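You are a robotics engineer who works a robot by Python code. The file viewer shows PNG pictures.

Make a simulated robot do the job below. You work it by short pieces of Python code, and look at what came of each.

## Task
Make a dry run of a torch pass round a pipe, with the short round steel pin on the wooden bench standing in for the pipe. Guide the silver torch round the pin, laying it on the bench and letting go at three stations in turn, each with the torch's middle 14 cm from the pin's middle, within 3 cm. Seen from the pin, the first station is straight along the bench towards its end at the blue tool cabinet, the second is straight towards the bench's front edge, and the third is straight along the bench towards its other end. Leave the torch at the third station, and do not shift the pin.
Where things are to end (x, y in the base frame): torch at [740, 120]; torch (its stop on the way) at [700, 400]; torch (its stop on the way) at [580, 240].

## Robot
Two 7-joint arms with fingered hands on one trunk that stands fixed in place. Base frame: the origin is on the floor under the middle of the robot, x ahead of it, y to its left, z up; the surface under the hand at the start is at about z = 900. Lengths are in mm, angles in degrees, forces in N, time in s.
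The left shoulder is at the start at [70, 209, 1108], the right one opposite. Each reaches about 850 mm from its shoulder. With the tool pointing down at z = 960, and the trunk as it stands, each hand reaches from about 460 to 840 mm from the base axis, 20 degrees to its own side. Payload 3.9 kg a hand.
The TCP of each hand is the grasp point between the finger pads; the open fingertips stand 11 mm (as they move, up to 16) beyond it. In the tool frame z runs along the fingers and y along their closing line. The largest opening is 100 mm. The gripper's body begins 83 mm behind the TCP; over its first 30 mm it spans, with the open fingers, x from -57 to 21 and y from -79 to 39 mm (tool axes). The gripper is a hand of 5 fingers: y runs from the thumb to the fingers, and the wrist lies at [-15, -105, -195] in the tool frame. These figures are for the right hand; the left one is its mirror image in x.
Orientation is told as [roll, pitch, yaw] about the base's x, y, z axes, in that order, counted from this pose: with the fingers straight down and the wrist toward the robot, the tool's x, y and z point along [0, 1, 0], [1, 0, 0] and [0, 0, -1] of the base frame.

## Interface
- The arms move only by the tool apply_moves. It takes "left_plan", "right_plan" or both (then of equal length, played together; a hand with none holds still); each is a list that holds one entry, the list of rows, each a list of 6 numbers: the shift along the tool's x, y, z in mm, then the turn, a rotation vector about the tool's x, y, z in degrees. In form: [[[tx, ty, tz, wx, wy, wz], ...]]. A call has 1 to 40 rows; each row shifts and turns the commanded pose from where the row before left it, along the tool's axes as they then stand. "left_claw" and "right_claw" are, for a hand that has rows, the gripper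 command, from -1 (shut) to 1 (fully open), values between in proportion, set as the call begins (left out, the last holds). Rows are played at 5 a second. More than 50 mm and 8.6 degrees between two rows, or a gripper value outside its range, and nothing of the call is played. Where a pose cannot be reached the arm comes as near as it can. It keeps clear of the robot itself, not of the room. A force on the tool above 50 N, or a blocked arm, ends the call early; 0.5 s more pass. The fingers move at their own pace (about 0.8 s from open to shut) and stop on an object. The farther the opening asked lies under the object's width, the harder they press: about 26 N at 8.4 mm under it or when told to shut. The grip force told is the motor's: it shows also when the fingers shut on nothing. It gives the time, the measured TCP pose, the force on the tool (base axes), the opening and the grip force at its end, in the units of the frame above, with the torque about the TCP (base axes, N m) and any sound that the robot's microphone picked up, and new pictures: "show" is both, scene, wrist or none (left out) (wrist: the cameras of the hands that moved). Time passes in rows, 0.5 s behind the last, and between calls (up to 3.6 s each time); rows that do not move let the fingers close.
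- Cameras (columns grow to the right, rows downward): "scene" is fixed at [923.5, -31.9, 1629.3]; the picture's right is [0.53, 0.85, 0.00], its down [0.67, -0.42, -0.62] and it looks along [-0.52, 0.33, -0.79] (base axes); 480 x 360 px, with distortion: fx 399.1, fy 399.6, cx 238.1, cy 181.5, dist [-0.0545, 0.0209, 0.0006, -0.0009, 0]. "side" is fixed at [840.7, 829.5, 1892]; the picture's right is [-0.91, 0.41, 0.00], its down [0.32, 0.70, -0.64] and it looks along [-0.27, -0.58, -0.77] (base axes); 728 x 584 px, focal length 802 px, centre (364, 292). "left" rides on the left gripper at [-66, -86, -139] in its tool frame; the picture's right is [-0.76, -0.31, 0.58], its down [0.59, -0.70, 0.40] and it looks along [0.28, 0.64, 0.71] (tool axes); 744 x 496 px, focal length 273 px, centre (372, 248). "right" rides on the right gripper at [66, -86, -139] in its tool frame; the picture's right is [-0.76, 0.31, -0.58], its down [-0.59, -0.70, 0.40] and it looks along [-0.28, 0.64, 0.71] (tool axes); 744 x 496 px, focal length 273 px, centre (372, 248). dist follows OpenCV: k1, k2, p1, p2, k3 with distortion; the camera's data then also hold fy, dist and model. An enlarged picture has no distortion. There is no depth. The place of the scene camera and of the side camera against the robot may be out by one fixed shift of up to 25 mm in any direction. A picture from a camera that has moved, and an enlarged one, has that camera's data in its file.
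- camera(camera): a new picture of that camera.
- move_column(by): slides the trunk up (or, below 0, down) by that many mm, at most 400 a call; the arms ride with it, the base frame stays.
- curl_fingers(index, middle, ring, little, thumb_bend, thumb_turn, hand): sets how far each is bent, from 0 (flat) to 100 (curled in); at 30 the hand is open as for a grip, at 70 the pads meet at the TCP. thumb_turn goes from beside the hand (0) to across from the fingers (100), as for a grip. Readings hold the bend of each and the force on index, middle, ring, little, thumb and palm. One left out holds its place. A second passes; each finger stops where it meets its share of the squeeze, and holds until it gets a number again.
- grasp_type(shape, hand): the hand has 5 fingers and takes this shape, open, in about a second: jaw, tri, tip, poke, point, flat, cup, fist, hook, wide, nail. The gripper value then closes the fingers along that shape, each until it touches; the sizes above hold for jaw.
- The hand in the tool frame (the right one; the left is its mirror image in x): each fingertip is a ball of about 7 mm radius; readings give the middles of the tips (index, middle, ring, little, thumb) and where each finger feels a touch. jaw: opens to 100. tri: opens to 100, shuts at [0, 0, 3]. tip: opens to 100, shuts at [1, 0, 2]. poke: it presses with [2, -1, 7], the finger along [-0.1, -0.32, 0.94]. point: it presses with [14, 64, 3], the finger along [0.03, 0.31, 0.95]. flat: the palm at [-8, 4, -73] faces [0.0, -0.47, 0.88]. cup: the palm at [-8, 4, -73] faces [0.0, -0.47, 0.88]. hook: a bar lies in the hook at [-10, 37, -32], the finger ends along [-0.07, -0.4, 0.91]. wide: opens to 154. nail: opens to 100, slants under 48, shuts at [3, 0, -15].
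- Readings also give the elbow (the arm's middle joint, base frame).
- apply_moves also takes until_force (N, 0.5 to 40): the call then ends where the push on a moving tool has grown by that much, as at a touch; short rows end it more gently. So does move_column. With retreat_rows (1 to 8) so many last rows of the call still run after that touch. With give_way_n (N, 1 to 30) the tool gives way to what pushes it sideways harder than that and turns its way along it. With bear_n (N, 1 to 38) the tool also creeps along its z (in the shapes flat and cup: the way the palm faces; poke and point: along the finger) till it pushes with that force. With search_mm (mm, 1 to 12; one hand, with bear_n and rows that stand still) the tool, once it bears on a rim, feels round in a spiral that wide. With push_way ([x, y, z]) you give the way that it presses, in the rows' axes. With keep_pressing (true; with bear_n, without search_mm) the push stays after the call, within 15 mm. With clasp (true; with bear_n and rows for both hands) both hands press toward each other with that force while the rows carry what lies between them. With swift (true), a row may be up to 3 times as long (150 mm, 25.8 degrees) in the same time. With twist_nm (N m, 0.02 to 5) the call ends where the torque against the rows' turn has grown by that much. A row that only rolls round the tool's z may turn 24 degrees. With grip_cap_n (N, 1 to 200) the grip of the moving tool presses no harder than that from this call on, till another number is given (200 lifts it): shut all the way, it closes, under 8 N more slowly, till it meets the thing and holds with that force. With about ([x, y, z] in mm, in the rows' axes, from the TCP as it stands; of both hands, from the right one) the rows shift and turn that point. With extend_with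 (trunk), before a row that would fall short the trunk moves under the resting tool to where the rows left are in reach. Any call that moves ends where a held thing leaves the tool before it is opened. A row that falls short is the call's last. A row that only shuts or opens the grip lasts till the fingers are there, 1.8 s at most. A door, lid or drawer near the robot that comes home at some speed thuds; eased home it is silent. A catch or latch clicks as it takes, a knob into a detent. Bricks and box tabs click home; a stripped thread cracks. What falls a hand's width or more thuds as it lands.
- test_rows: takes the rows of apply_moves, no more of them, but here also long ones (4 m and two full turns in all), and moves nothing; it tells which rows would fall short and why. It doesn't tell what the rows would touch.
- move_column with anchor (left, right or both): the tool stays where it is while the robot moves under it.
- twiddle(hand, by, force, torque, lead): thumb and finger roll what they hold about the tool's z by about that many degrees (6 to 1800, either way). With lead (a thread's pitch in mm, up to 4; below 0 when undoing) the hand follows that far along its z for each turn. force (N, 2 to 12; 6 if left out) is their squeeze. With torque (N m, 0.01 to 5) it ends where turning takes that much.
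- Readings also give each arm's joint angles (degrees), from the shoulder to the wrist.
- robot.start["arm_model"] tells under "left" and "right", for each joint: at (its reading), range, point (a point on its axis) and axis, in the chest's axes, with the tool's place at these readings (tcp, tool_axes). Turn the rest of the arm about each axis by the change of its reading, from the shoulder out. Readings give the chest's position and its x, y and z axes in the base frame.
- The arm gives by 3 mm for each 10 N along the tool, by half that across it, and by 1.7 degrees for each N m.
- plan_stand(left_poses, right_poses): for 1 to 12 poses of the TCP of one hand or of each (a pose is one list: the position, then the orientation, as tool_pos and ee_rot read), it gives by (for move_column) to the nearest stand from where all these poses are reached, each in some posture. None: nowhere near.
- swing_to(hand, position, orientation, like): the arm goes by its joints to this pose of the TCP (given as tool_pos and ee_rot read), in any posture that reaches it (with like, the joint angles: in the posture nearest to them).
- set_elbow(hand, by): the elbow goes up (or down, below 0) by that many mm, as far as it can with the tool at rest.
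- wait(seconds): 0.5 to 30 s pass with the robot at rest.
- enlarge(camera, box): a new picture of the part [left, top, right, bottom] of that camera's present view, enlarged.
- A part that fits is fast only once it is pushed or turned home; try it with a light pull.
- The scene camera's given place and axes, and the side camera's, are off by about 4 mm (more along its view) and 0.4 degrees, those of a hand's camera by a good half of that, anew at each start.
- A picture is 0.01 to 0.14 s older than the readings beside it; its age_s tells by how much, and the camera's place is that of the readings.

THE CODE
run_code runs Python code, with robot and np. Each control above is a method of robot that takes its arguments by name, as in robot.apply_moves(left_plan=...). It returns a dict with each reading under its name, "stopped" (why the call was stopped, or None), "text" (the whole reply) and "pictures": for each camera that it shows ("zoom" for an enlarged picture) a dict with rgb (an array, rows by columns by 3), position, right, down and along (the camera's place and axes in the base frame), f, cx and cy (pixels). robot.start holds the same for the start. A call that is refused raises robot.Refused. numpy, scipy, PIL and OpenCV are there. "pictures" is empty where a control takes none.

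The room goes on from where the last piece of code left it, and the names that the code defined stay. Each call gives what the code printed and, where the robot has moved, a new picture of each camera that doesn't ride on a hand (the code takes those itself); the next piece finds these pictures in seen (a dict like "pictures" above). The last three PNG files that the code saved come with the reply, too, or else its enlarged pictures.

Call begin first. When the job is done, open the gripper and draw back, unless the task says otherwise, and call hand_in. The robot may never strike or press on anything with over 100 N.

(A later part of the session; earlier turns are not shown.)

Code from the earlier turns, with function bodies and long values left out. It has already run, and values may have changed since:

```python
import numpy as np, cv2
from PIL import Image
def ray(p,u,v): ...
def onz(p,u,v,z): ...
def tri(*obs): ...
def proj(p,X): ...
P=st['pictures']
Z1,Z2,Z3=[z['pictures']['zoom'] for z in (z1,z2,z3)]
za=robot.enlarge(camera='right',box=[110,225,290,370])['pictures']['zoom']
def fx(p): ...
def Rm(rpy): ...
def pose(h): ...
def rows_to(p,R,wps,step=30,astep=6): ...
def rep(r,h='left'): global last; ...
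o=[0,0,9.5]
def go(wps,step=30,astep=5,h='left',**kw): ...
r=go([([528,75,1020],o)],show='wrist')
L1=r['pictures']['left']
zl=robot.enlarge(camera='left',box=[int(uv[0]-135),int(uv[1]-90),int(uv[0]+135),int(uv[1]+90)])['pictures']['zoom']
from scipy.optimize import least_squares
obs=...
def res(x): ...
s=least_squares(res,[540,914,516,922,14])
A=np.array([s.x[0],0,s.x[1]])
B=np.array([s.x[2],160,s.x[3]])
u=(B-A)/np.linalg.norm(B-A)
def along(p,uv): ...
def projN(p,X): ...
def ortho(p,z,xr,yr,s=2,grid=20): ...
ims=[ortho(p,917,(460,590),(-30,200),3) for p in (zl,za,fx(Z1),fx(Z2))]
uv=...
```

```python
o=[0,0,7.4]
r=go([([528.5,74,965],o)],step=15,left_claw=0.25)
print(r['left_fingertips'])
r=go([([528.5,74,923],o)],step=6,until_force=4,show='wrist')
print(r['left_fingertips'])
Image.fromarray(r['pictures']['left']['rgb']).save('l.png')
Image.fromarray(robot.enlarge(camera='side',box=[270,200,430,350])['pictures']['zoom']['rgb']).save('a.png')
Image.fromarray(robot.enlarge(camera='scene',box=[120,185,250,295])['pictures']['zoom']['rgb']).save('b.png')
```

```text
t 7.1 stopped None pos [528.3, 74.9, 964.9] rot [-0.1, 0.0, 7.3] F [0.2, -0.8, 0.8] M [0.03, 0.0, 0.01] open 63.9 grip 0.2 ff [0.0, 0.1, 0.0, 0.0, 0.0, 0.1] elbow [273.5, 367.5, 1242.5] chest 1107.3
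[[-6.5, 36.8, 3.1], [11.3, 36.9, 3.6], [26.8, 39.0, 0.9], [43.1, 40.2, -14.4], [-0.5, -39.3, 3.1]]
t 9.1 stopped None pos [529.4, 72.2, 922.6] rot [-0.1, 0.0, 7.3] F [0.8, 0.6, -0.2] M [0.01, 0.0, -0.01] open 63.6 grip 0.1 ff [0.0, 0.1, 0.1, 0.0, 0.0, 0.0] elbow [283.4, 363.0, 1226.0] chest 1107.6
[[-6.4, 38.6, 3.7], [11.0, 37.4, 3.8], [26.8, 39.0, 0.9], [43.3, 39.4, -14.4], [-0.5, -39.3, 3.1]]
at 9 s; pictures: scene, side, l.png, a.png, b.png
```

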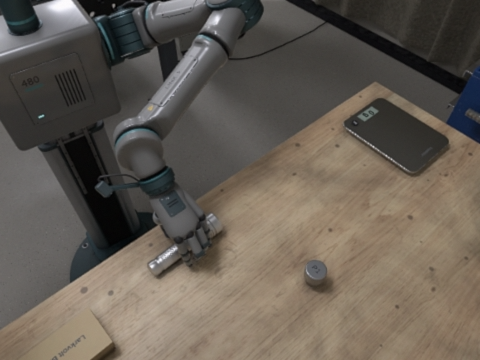

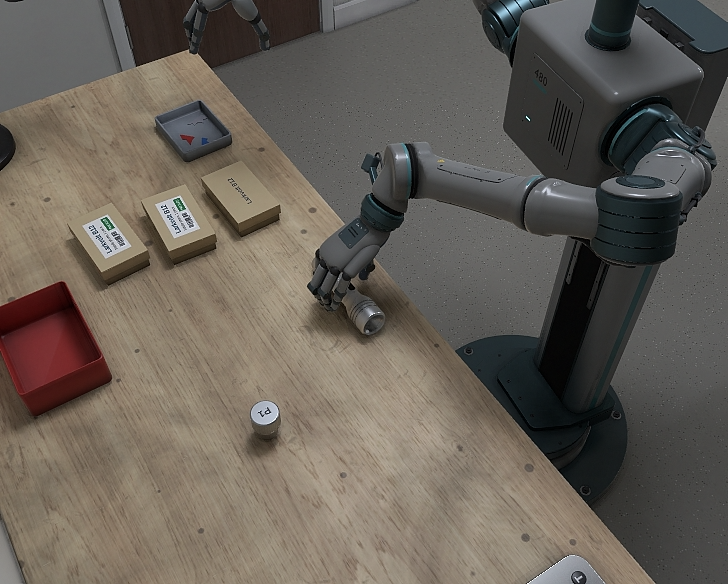

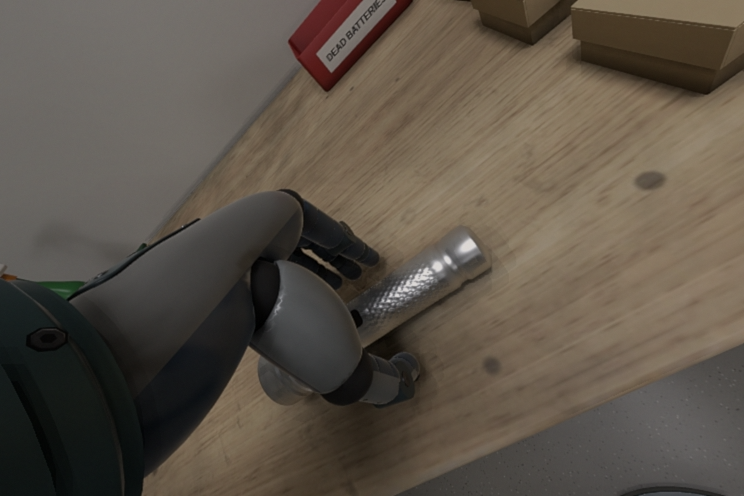

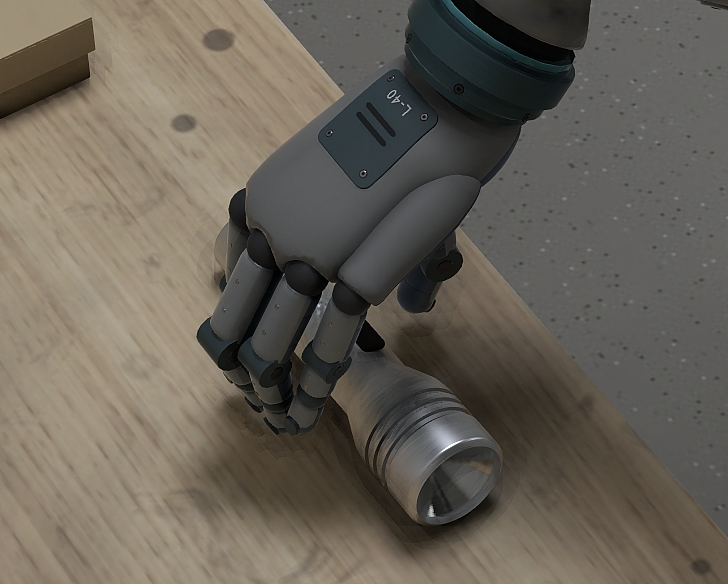

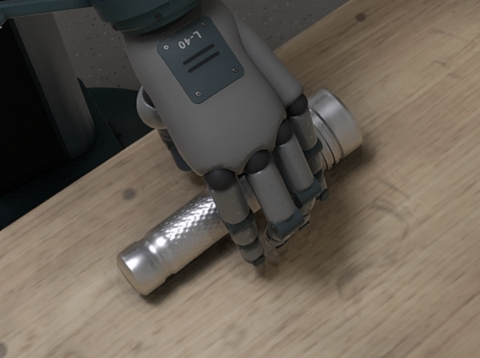

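```python
L2=r['pictures']['left']
z=robot.enlarge(camera='left',box=[320,215,530,415])['pictures']['zoom']
Image.fromarray(z['rgb']).save('a.png')
print(tri((zl,626,370),(L2,491.5,365.5)), tri((L1,640,257.5),(L2,650,180.5)))
ims=[ortho(p,916,(470,590),(-20,140),4,10) for p in (zl,z)]
Image.fromarray(np.hstack(ims)).save('o.png')
```

```text
(array([476.8,  27.9, 902.3]), [0.2, 0.2]) (array([530.1, -81.1, 901.1]), [0.0, 0.0])
at 9 s; pictures: a.png, o.png
```

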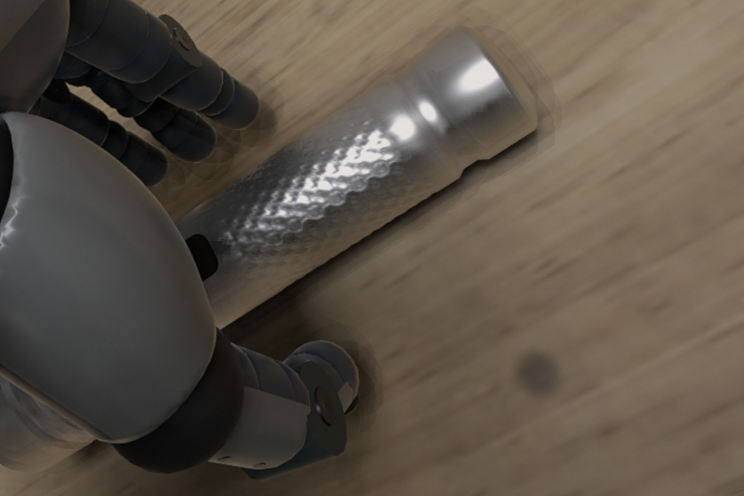

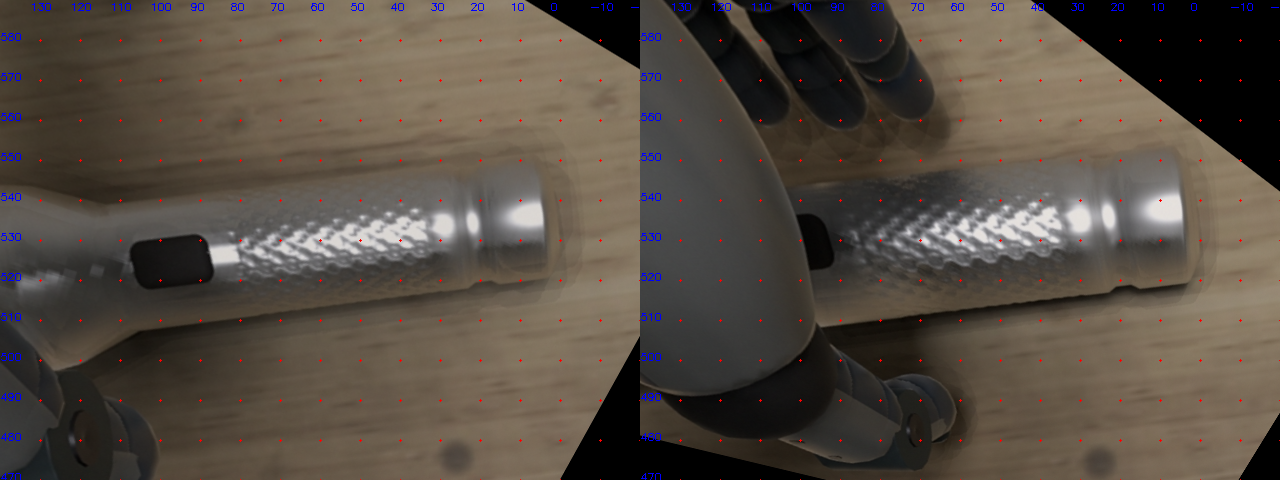

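```python
r=go([([528.8,73.5,919.5],o)],step=2,until_force=4)
Z=[[0.]*6]
r=rep(robot.apply_moves(left_plan=[Z*3],left_claw=-0.15))
r=rep(robot.apply_moves(left_plan=[Z*6],left_claw=-1,grip_cap_n=18,show='wrist'))
print(r['text'])
G0=r
Image.fromarray(robot.enlarge(camera='left',box=[320,215,530,415])['pictures']['zoom']['rgb']).save('a.png')
Image.fromarray(robot.enlarge(camera='side',box=[270,200,430,350])['pictures']['zoom']['rgb']).save('b.png')
```

```text
t 9.8 stopped None pos [529.3, 75.0, 921.4] rot [-0.1, 0.0, 7.3] F [0.7, 0.3, 0.3] M [0.02, -0.02, 0.03] open 63.6 grip 0.1 ff [0.0, 0.0, 0.0, 0.0, 0.0, 0.1] elbow [282.8, 364.9, 1226.5] chest 1107.6
t 11.4 stopped None pos [529.3, 74.9, 921.6] rot [-0.1, 0.0, 7.3] F [0.6, -0.2, -0.1] M [-0.02, 0.0, 0.03] open 40.0 grip 0.1 ff [0.0, 0.1, 0.0, 0.1, 0.0, 0.1] elbow [282.8, 364.9, 1226.5] chest 1107.6
t 13.3 stopped None pos [529.4, 75.0, 921.0] rot [-0.1, 0.0, 7.3] F [0.1, 0.6, -0.5] M [-0.02, 0.0, -0.01] open 21.3 grip 18.4 ff [10.8, 5.6, 2.4, 0.1, 18.4, 0.1] elbow [282.8, 364.9, 1226.5] chest 1107.6
time_s: 13.3
left_tool_pos: [529.4, 75.0, 921.0]
left_ee_rot: [-0.1, 0.0, 7.3]
left_wrist_force: [0.1, 0.6, -0.5]
left_mean force: [0.02, -0.07, -0.05]
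left_moment: [-0.02, 0.0, -0.01]
left_opening: 21.3
left_finger_force: 18.4
left_shape: jaw
left_bend: [62.0, 63.0, 64.0, 63.0, 58.0, 100.0]
left_finger forces: [10.8, 5.6, 2.4, 0.1, 18.4, 0.1]
left_fingertips: [[-4.8, 16.5, 4.0], [11.6, 15.9, 3.9], [26.9, 16.1, 0.0], [42.0, 18.4, -10.9], [-0.3, -22.3, 2.7]]
left_touch: [[-6.2, 11.5, 2.0], [9.2, 11.6, 2.4], [27.0, 11.2, 1.0], -, [-1.1, -18.6, 2.3]]
left_joint angles: [122.5, 37.6, 57.5, 117.8, -89.9, -77.5, 114.7]
left_elbow: [282.8, 364.9, 1226.5]
right_tool_pos: [560.3, -300.7, 1134.3]
right_ee_rot: [-0.3, 0.2, -20.0]
right_wrist_force: [0.5, -0.1, -0.8]
right_mean force: [0.04, 0.05, 0.09]
right_moment: [0.01, -0.05, 0.01]
right_opening: 99.9
right_finger_force: 0.1
right_shape: jaw
right_bend: [30.0, 30.0, 30.0, 30.0, 30.0, 98.0]
right_finger forces: [0.0, 0.0, 0.0, 0.0, 0.0, 0.0]
right_fingertips: [[6.3, 54.6, 0.1], [-11.7, 56.9, 3.7], [-27.1, 56.9, 0.0], [-42.8, 53.0, -20.5], [-0.6, -58.6, 2.9]]
right_joint angles: [159.2, 52.9, 39.5, 99.4, 71.7, 87.0, -151.9]
right_elbow: [157.5, -427.8, 1275.8]
left joints allow a turn about the tool's z of: [310.0, -90.0]
trunk travel left (down, up): [-750.0, 90.0]
chest position: [0.2, -0.7, 1107.6]
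chest axes: [[1.0, 0.0, -0.0002], [0.0, 1.0, -0.0001], [0.0002, 0.0001, 1.0]]
at 13 s; pictures: scene, side, a.png, b.png
```

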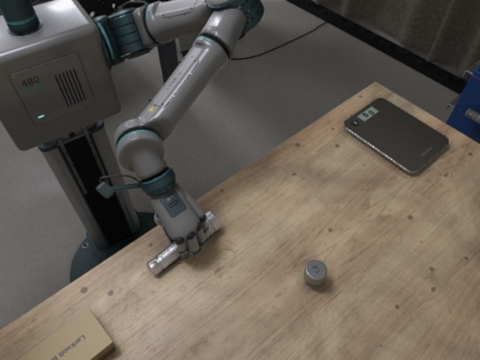

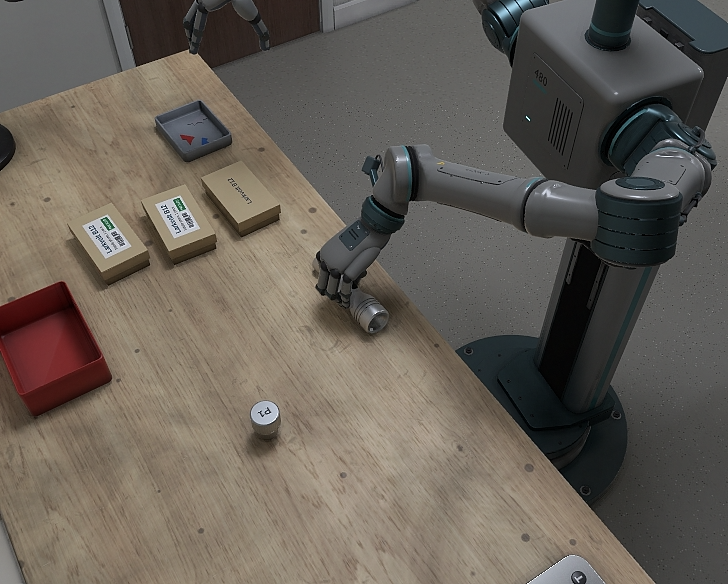

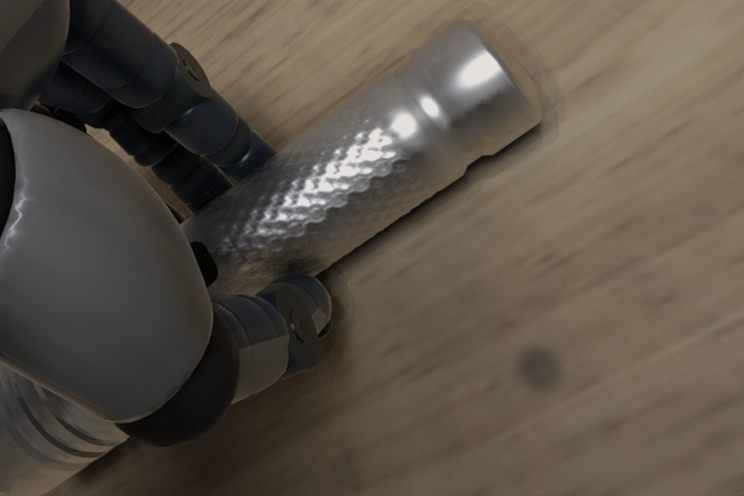

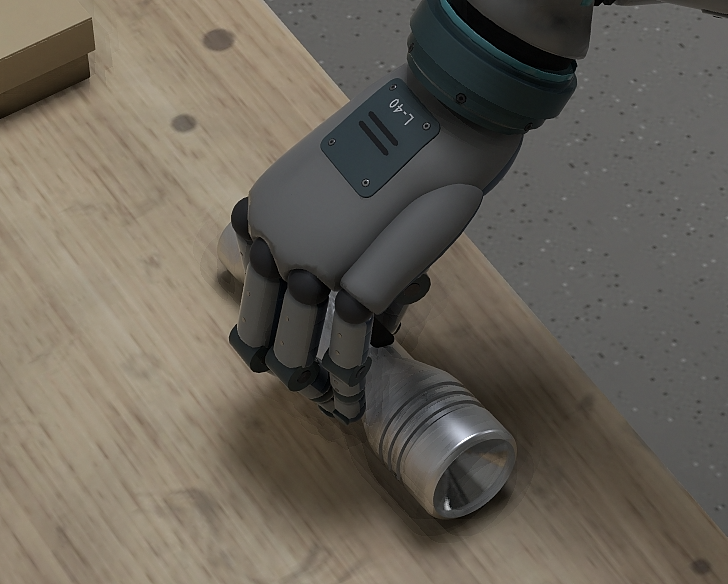

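```python
r=rep(robot.apply_moves(left_plan=[[[0,0,-4,0,0,0]]*3+[[0,0,-8,0,0,0]]*3+Z*3]))
print(r['left_mean force'],r['left_fingertips'],r['left_touch'])
Image.fromarray(robot.enlarge(camera='left',box=[320,215,530,415])['pictures']['zoom']['rgb']).save('a.png')
Image.fromarray(robot.enlarge(camera='side',box=[270,200,430,350])['pictures']['zoom']['rgb']).save('b.png')
```

```text
t 15.2 stopped None pos [527.8, 75.5, 956.0] rot [-0.2, -0.2, 7.3] F [-0.4, 0.4, -1.6] M [-0.05, -0.01, -0.01] open 20.3 grip 18.8 ff [10.9, 5.3, 2.0, 0.0, 18.4, 0.0] elbow [273.6, 367.6, 1237.7] chest 1107.2
[-0.15, 0.16, -2.3] [[-4.8, 16.5, 4.0], [11.6, 15.9, 3.9], [26.9, 16.1, 0.0], [42.8, 15.7, -10.7], [-0.3, -22.3, 2.7]] [[-5.3, 13.2, 2.5], [10.3, 12.1, 3.1], [27.6, 11.2, 2.1], None, [-0.1, -17.9, 2.1]]
at 15 s; pictures: scene, side, a.png, b.png
```

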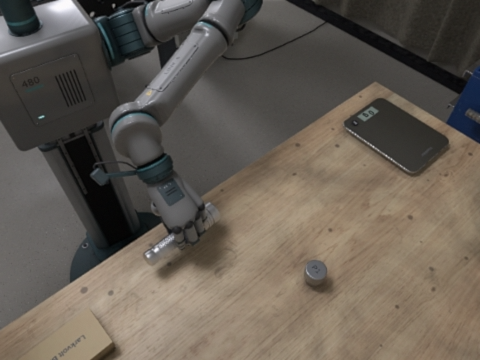

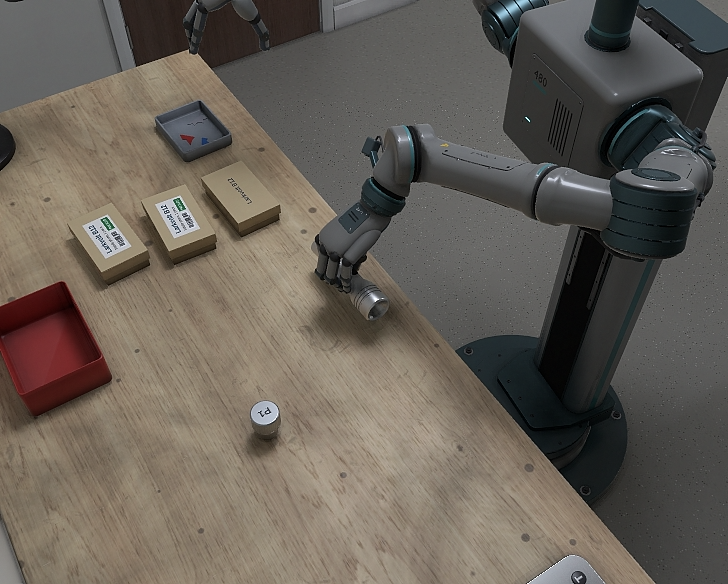

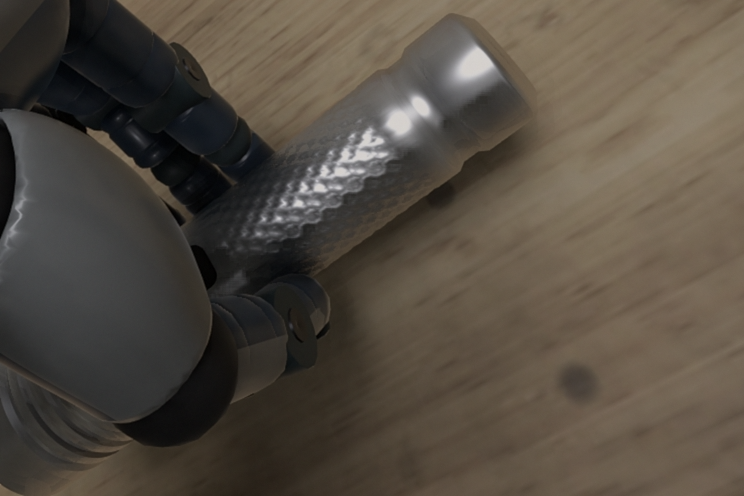

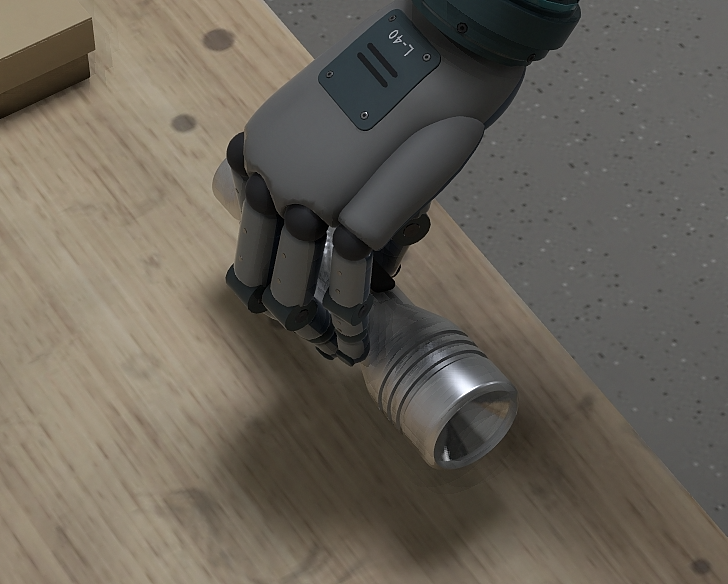

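```python
r=rep(robot.apply_moves(left_plan=[Z*10],left_claw=-1,grip_cap_n=25))
print(r['left_mean force'],r['left_fingertips'],r['left_touch'])
Image.fromarray(robot.enlarge(camera='left',box=[320,215,530,415])['pictures']['zoom']['rgb']).save('a.png')
Image.fromarray(robot.enlarge(camera='side',box=[270,200,430,350])['pictures']['zoom']['rgb']).save('b.png')
```

```text
t 17.3 stopped None pos [527.7, 75.5, 955.9] rot [-0.2, -0.1, 7.4] F [0.9, -0.5, -1.8] M [-0.03, 0.0, 0.0] open 17.1 grip 25.3 ff [14.2, 7.2, 2.7, 1.6, 24.9, 0.0] elbow [273.6, 367.6, 1237.7] chest 1107.2
[-0.2, 0.13, -2.2] [[-6.8, 16.1, 4.2], [11.6, 16.3, 3.8], [27.5, 15.8, 0.1], [43.5, 12.2, -10.9], [0.4, -23.2, 3.0]] [[-5.6, 11.9, 2.1], [12.5, 10.7, 2.3], [27.4, 11.2, 1.9], [48.2, 11.5, -12.1], [-0.1, -17.9, 3.1]]
at 17 s; pictures: scene, side, a.png, b.png
```

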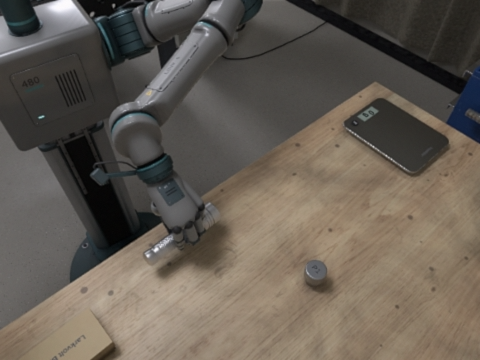

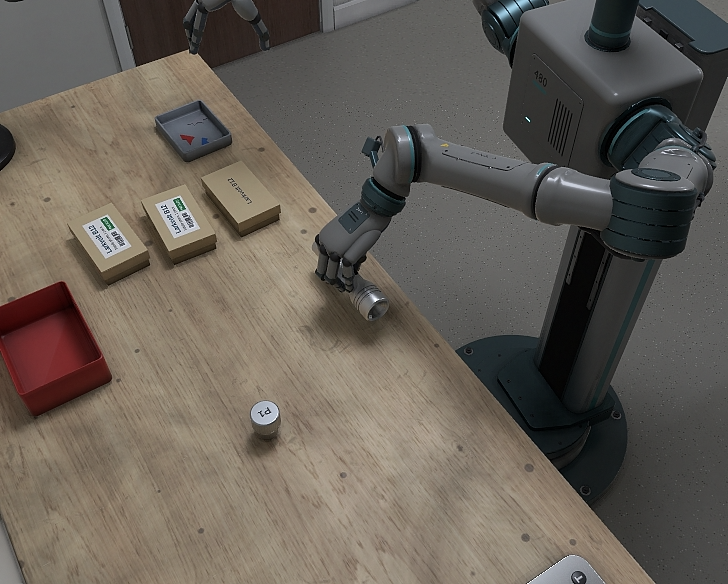

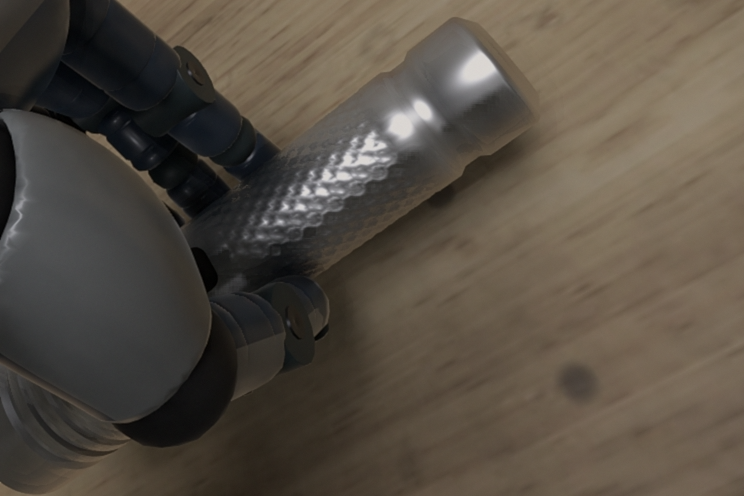

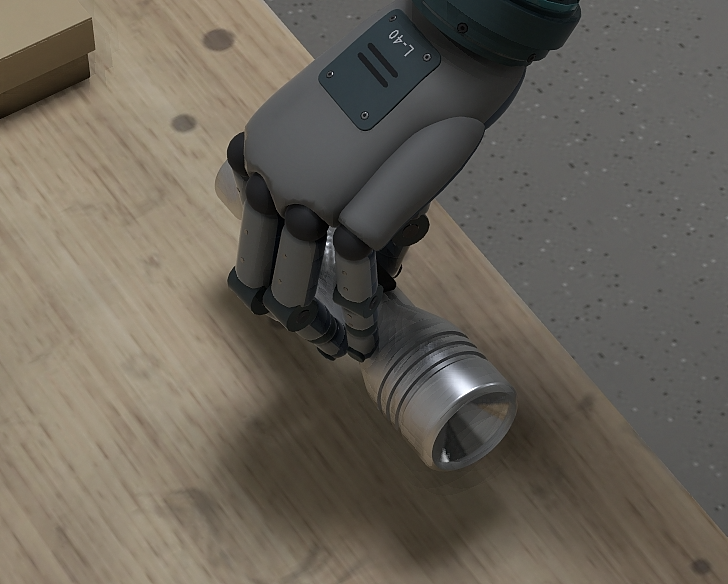

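```python
zz=robot.enlarge(camera='side',box=[270,200,430,350])['pictures']['zoom']
H=onz(fx(zz),477,474,922.5); print('head on bench',H)
print('expected now',proj(fx(zz),H+np.array([-1.7,0.5,34.9])),'seen (476,430); per mm',proj(fx(zz),H+np.array([-1.7,0.5,35.9]))-proj(fx(zz),H+np.array([-1.7,0.5,34.9])))
PIN=np.array([720.5,255.])
S=[np.array([701,395.]),np.array([581,237.]),np.array([740,116.])]
def tcp_for(c,off=(9,-3.5),yaw=7.4):
    R=Rm([0,0,yaw]); return c-(R@np.array([off[0],off[1],0]))[:2]
T1=tcp_for(S[0]);print(T1)
r=go([([528,76,1000],o),([545,235,1000],o),([575,320,1000],o),([630,372,1000],o),([*T1,1000],o)],step=20,show='wrist')
Image.fromarray(r['pictures']['left']['rgb']).save('l.png')
Image.fromarray(robot.enlarge(camera='left',box=[320,215,530,415])['pictures']['zoom']['rgb']).save('a.png')
```

```text
head on bench [506.9 158.5 922.5]
expected now [482.9 416.9] seen (476,430); per mm [ 0.  -1.7]
[705.6 386.5]
t 22.6 stopped None pos [706.2, 385.3, 1001.1] rot [0.3, 0.0, 7.4] F [0.5, 0.3, -1.3] M [0.0, -0.05, 0.0] open 15.5 grip 25.4 ff [13.7, 7.1, 3.7, 0.4, 24.7, 0.1] elbow [259.8, 412.3, 1179.4] chest 1108.2
at 23 s; pictures: scene, side, l.png, a.png
```

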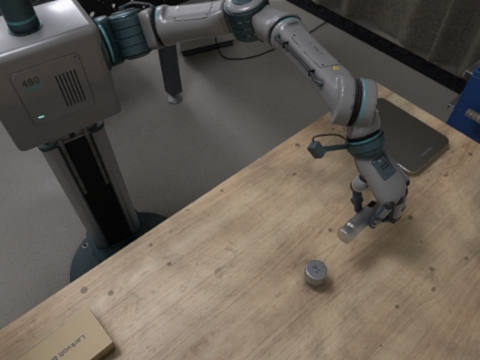

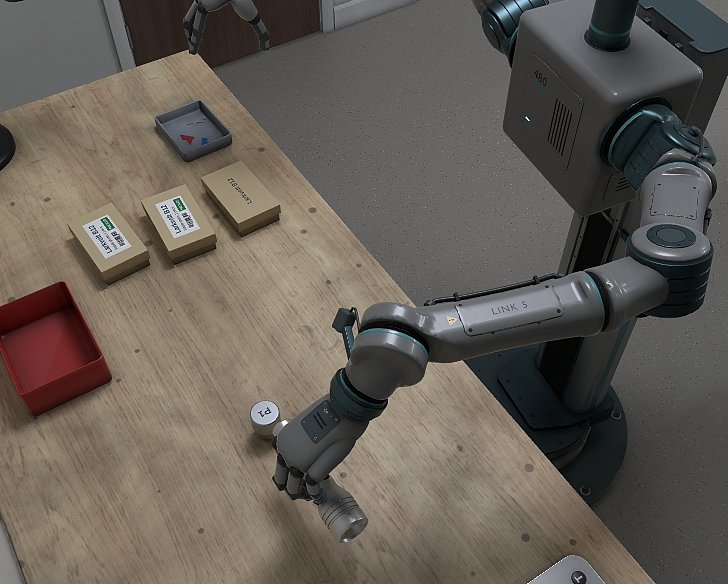

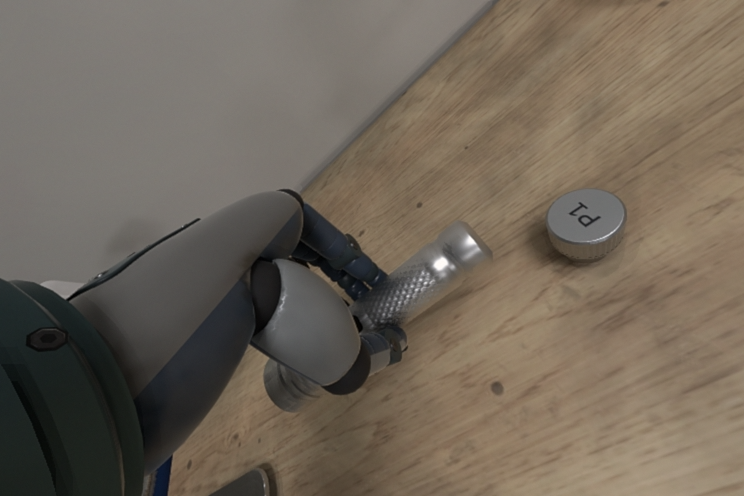

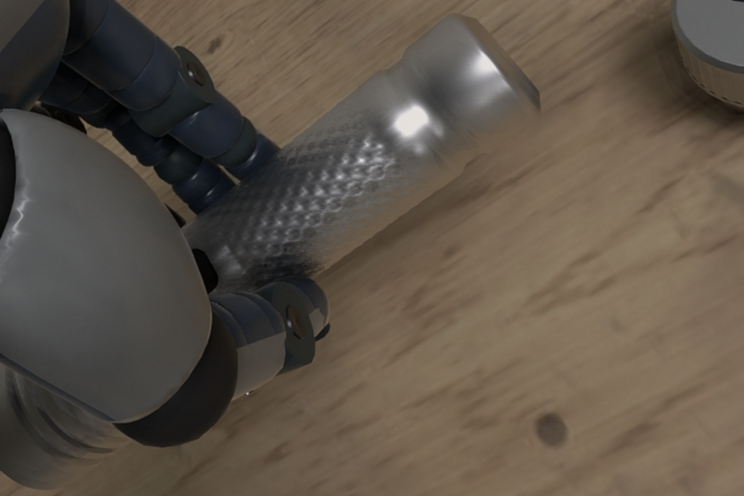

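```python
L3=r['pictures']['left']; print('pin top',onz(L3,586,215,950))
o5=[5.5,0,7.4]
r=go([([*T1,940],o5)],step=12,astep=2)
r=go([([*T1,914],o5)],step=2,until_force=2.5)
r=rep(robot.wait(seconds=0.6)); print(r['left_mean force'],r['left_touch'])
def look(c,cams=('side','scene'),w=(75,60)):
    out=[]
    for cam,ww in zip(cams,w):
        uv=proj(fx(P[cam]),[c[0],c[1],925])
        W,Hh=(728,584) if cam=='side' else (480,360)
        b=[max(0,int(uv[0]-ww*1.25)),max(0,int(uv[1]-ww)),min(W,int(uv[0]+ww*1.25)),min(Hh,int(uv[1]+ww))]
        q=robot.enlarge(camera=cam,box=b)['pictures']['zoom'];Image.fromarray(q['rgb']).save(cam+'_z.png');out.append(fx(q))
    return out
look(S[0])
Image.fromarray(robot.enlarge(camera='left',box=[320,215,530,415])['pictures']['zoom']['rgb']).save('a.png')
```

```text
pin top [717.9 254.2 950. ]
t 24.3 stopped None pos [705.0, 387.6, 939.0] rot [5.3, -0.1, 7.3] F [0.8, 0.0, -1.6] M [-0.09, -0.04, -0.02] open 15.4 grip 25.2 ff [14.3, 6.3, 3.3, 0.0, 23.9, 0.0] elbow [266.6, 412.5, 1171.7] chest 1108.3
t 27.3 stopped stopped in row 12 (left hand): the force on the tool changed by as much as was asked; the commanded pose now lies on the row's line, as far along as the tool got pos [704.2, 387.0, 920.0] rot [5.7, 0.1, 7.8] F [0.4, -0.5, -1.8] M [-0.02, -0.04, 0.01] open 15.6 grip 25.1 ff [13.9, 6.4, 3.9, 0.1, 24.7, 0.0] elbow [269.0, 414.3, 1165.6] chest 1108.2
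t 27.9 stopped None pos [704.3, 387.0, 920.0] rot [5.6, 0.1, 7.8] F [0.0, 0.8, -1.5] M [-0.07, -0.02, -0.03] open 15.6 grip 25.3 ff [13.9, 6.4, 4.1, 0.0, 24.8, 0.0] elbow [269.0, 414.3, 1165.6] chest 1108.3
[-0.01, 0.07, -1.32] [[-7.0, 12.4, 1.6], [11.7, 10.8, 2.4], [26.6, 9.2, 2.3], None, [-0.1, -18.4, 3.4]]
at 28 s; pictures: scene, side, side_z.png, scene_z.png, a.png
```

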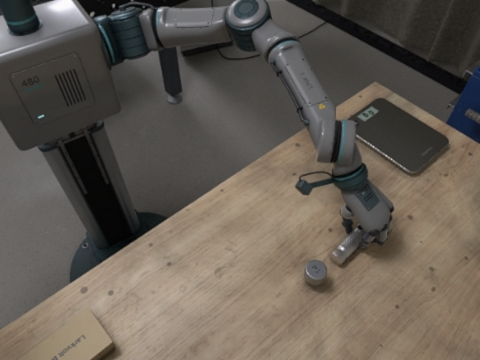

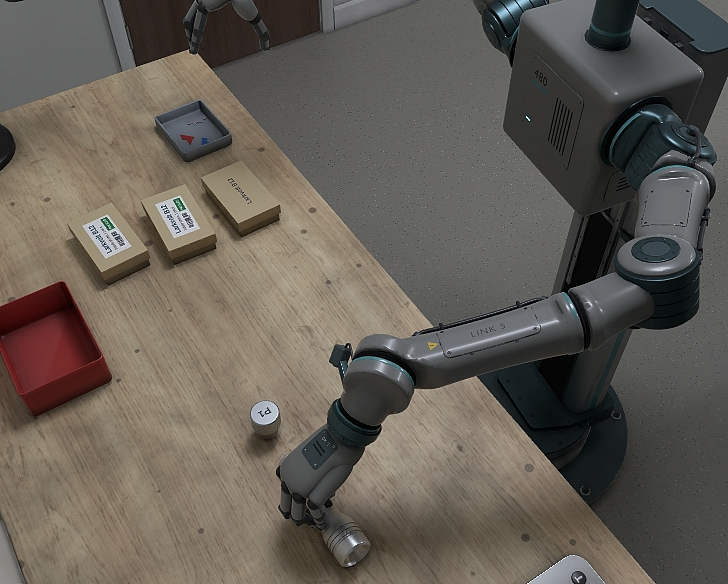

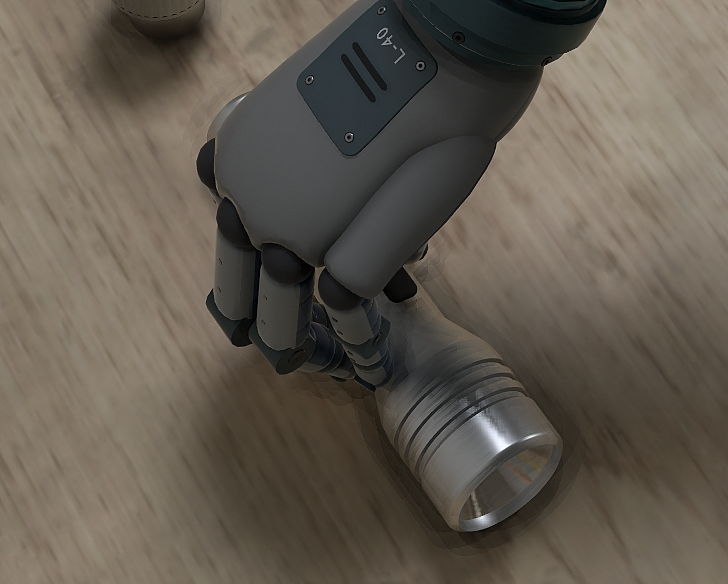

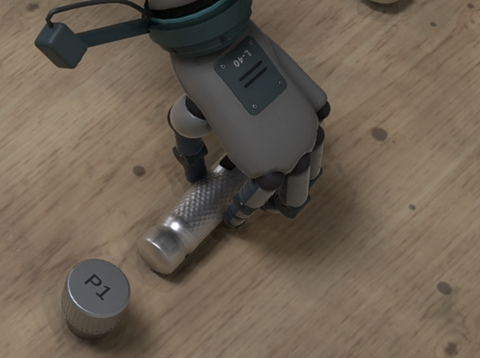

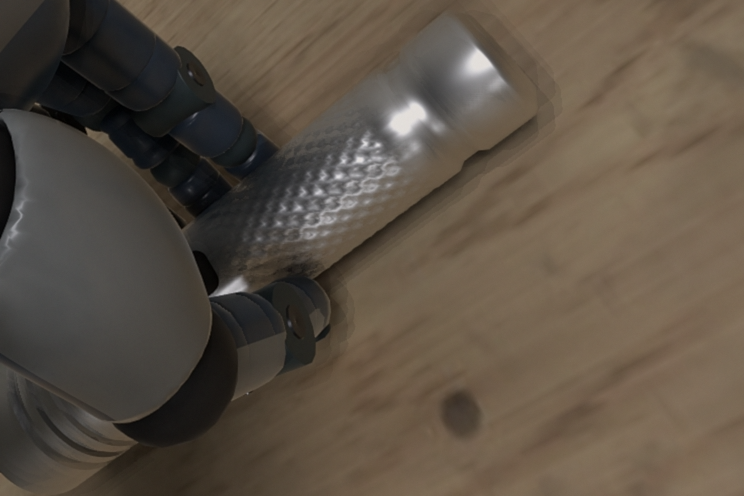

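```python
r=rep(robot.apply_moves(left_plan=[[[0,0,1.0,0,0,0]]+Z*3])); print(r['left_mean force'])
r=rep(robot.apply_moves(left_plan=[Z*4],left_claw=-1,grip_cap_n=6)); print(r['left_mean force'])
r=rep(robot.apply_moves(left_plan=[Z*7],left_claw=-0.2)); print(r['left_mean force'])
Image.fromarray(robot.enlarge(camera='left',box=[320,215,530,415])['pictures']['zoom']['rgb']).save('a.png')
r=rep(robot.apply_moves(left_plan=[Z*7],left_claw=0.3)); print(r['left_mean force'])
Image.fromarray(robot.enlarge(camera='left',box=[320,215,530,415])['pictures']['zoom']['rgb']).save('b.png')
r=rep(robot.wait(seconds=1.5))
Image.fromarray(robot.enlarge(camera='left',box=[320,215,530,415])['pictures']['zoom']['rgb']).save('c.png')
```

```text
t 28.7 stopped None pos [704.3, 387.1, 919.8] rot [5.6, 0.0, 7.8] F [-0.7, -0.1, -0.8] M [-0.08, 0.0, 0.0] open 15.6 grip 25.0 ff [13.9, 6.4, 3.8, 0.1, 24.8, 0.0] elbow [269.0, 414.3, 1165.6] chest 1108.3
[-0.04, 0.16, -0.25]
t 30.0 stopped None pos [704.3, 387.1, 919.6] rot [5.7, 0.0, 7.8] F [0.3, 0.1, -0.7] M [-0.04, 0.01, 0.01] open 21.0 grip 6.4 ff [4.4, 1.7, 1.5, 0.0, 7.3, 0.0] elbow [269.2, 411.2, 1163.2] chest 1108.3
[0.26, -0.31, -0.39]
t 32.1 stopped None pos [705.2, 386.5, 920.3] rot [5.7, 0.0, 7.8] F [-0.1, 0.2, 0.0] M [0.01, -0.03, -0.01] open 39.4 grip 0.1 ff [0.0, 0.1, 0.1, 0.1, 0.0, 0.1] elbow [268.7, 413.4, 1163.1] chest 1108.3
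[0.08, 0.07, 0.16]
t 34.1 stopped None pos [705.3, 386.5, 920.3] rot [5.7, 0.0, 7.8] F [0.2, 0.4, 0.5] M [-0.02, 0.01, 0.03] open 64.6 grip 0.1 ff [0.0, 0.1, 0.0, 0.0, 0.0, 0.0] elbow [268.7, 413.4, 1163.1] chest 1108.3
[-0.1, -0.17, -0.02]
t 35.6 stopped None pos [705.3, 386.5, 920.3] rot [5.7, 0.0, 7.8] F [-0.2, -0.3, -0.4] M [0.01, 0.0, 0.01] open 64.6 grip 0.0 ff [0.1, 0.0, 0.1, 0.0, 0.0, 0.1] elbow [268.7, 413.4, 1163.1] chest 1108.3
at 36 s; pictures: scene, side, a.png, b.png, c.png
```

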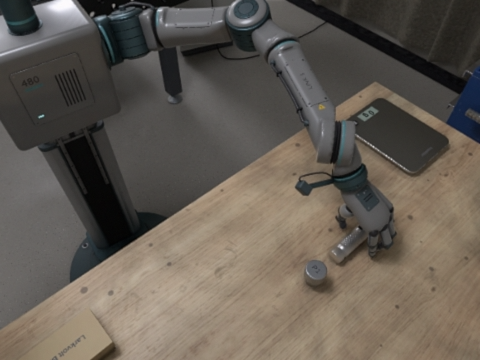

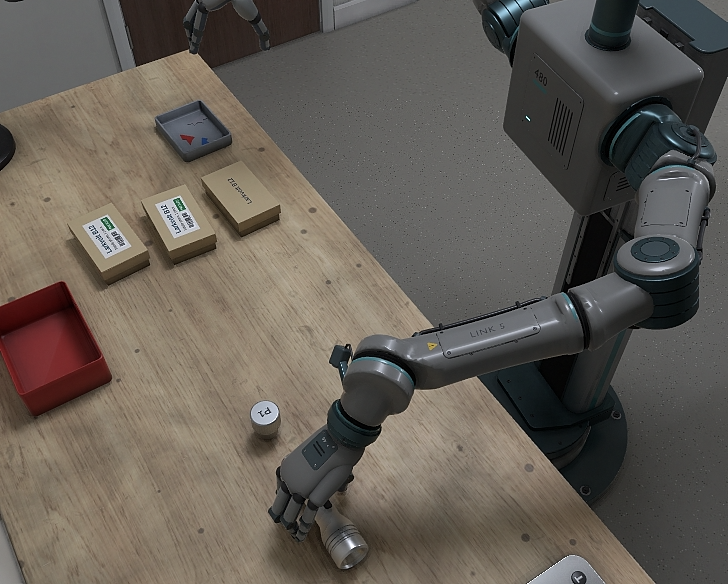

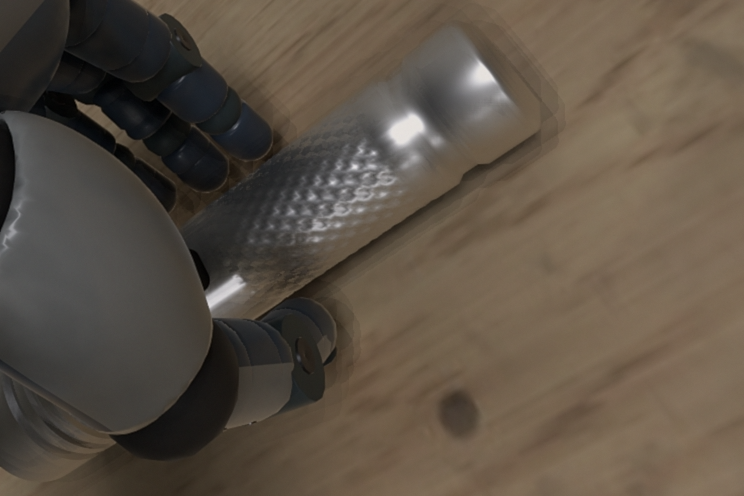

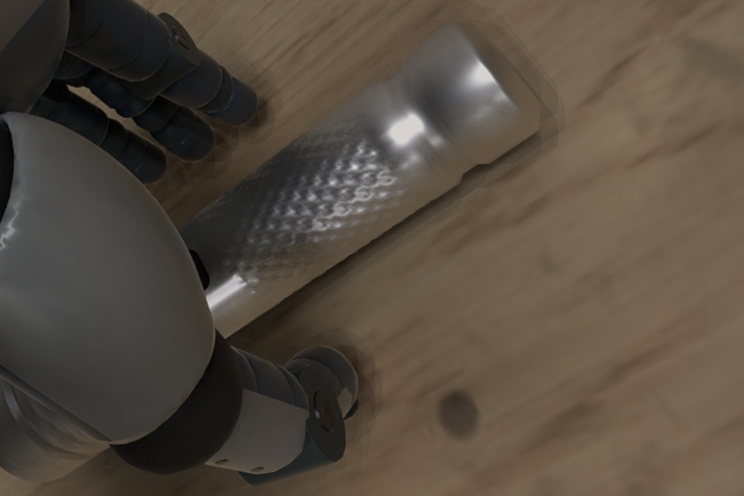

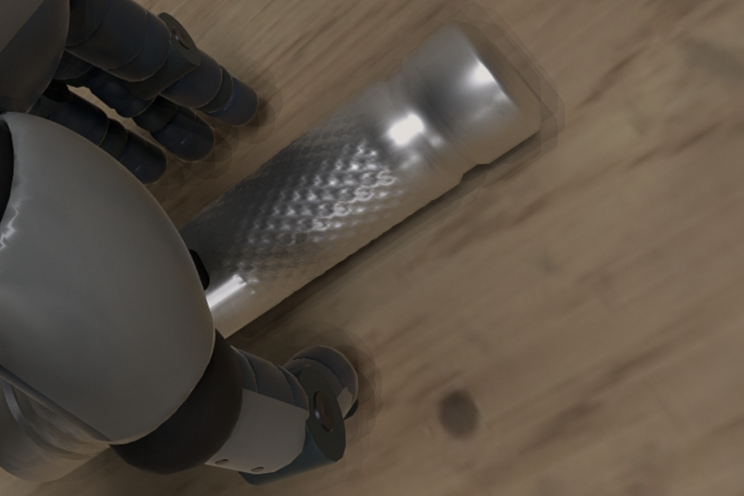

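```python
r=go([([705,386.5,965],o5)],step=12)
r=go([([680,420,1080],o)],step=25,left_claw=1,show='wrist')
r0=rep(robot.wait(seconds=1))
def measure(c,name='o.png',wrist=None):
    xr=(int(min(c[0],PIN[0])-50),int(max(c[0],PIN[0])+50));yr=(int(min(c[1]-100,PIN[1]-40)),int(max(c[1]+100,PIN[1]+40)))
    m=(np.array(c)+PIN)/2
    a,b=look(m,w=(125,85))
    w=robot.camera(camera='left')['pictures']['left']
    ims=[ortho(p,918,xr,yr,2.5,20) for p in (a,b,w)]
    Image.fromarray(np.vstack(ims) if ims[0].shape[1]>ims[0].shape[0]*1.3 else np.hstack(ims)).save(name)
    return a,b,w
M1=measure(S[0])
```

```text
t 36.8 stopped None pos [702.9, 384.3, 964.4] rot [5.6, 0.3, 7.1] F [-1.0, -0.6, 0.7] M [0.02, 0.0, 0.01] open 64.6 grip 0.0 ff [0.0, 0.0, 0.1, 0.0, 0.0, 0.0] elbow [264.9, 408.9, 1179.5] chest 1108.3
t 38.3 stopped None pos [679.6, 421.8, 1079.3] rot [0.2, -0.1, 7.7] F [0.5, -0.1, 1.0] M [0.01, 0.01, -0.04] open 100.3 grip 0.1 ff [0.1, 0.0, 0.0, 0.0, 0.0, 0.0] elbow [242.0, 420.9, 1203.1] chest 1108.7
t 39.3 stopped None pos [679.8, 421.7, 1079.1] rot [0.2, -0.1, 7.7] F [0.2, 0.1, 0.8] M [0.01, 0.0, 0.03] open 100.3 grip 0.1 ff [0.1, 0.0, 0.1, 0.0, 0.0, 0.1] elbow [242.0, 420.9, 1203.1] chest 1108.7
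at 39 s; pictures: scene, side, side_z.png, scene_z.png, o.png
```

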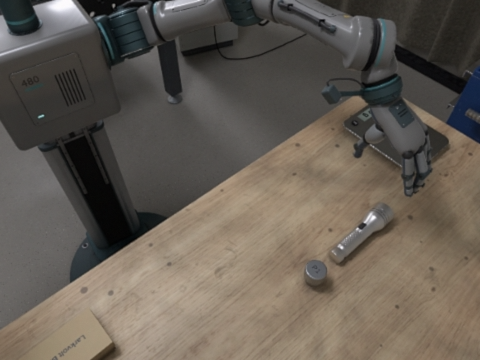

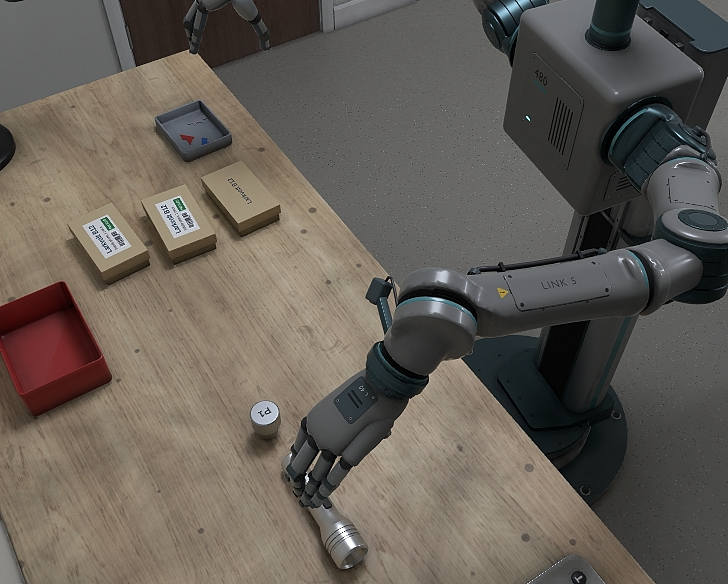

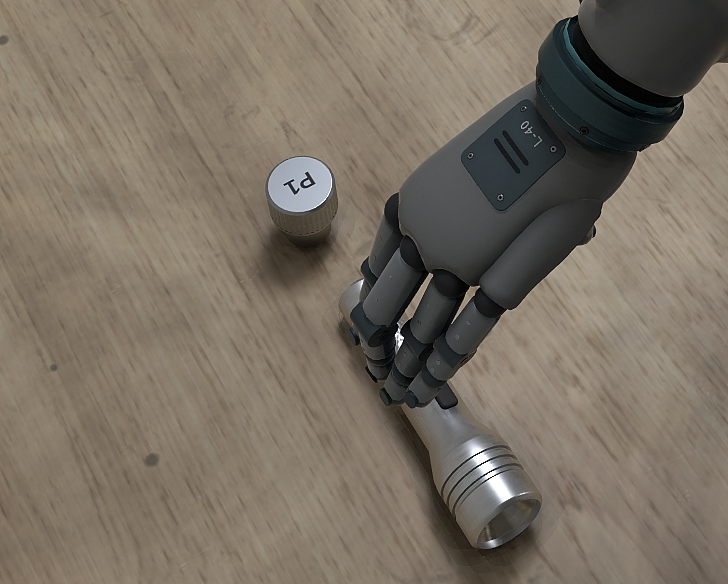

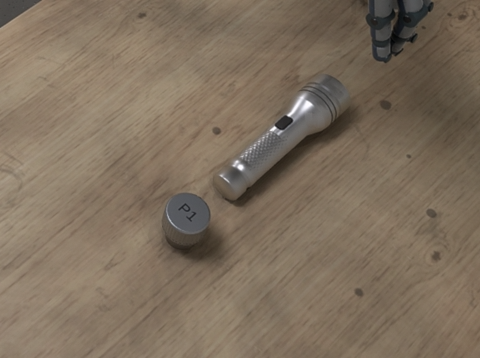

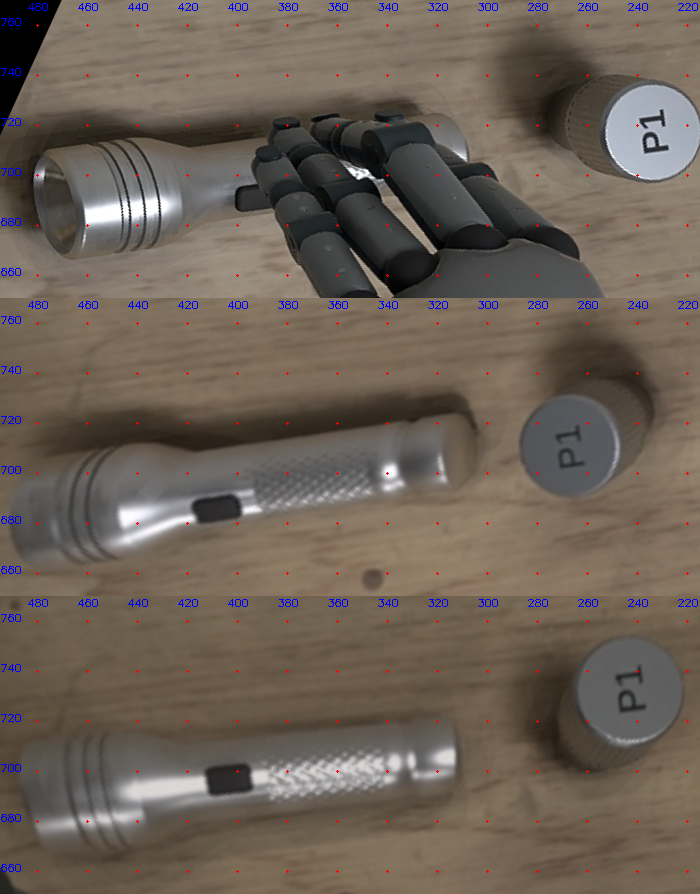

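```python
def wz(n='a.png'):
    q=robot.enlarge(camera='left',box=[320,215,530,415])['pictures']['zoom'];Image.fromarray(q['rgb']).save(n);return q
o=[0,0,6.5]
r=go([([702.5,387,990],o),([702.5,387,960],o)],step=20,left_claw=0.25)
r=go([([702.5,387,920.5],o)],step=6,until_force=4)
q=wz()
Image.fromarray(ortho(q,916,(640,760),(295,455),4,10)).save('o.png')
```

```text
t 41.0 stopped None pos [703.3, 386.4, 959.3] rot [-0.4, 0.0, 6.4] F [0.4, 0.3, 0.6] M [0.0, 0.01, 0.01] open 62.3 grip 0.1 ff [0.1, 0.1, 0.0, 0.0, 0.0, 0.1] elbow [260.1, 416.3, 1172.8] chest 1107.1
t 43.0 stopped None pos [702.9, 386.9, 921.9] rot [0.0, -0.4, 6.3] F [-0.1, 0.2, -1.5] M [0.01, 0.0, 0.01] open 63.7 grip 0.1 ff [0.1, 0.0, 0.0, 0.0, 0.0, 0.0] elbow [261.9, 420.1, 1159.7] chest 1112.0
at 43 s; pictures: scene, side, a.png, o.png
```

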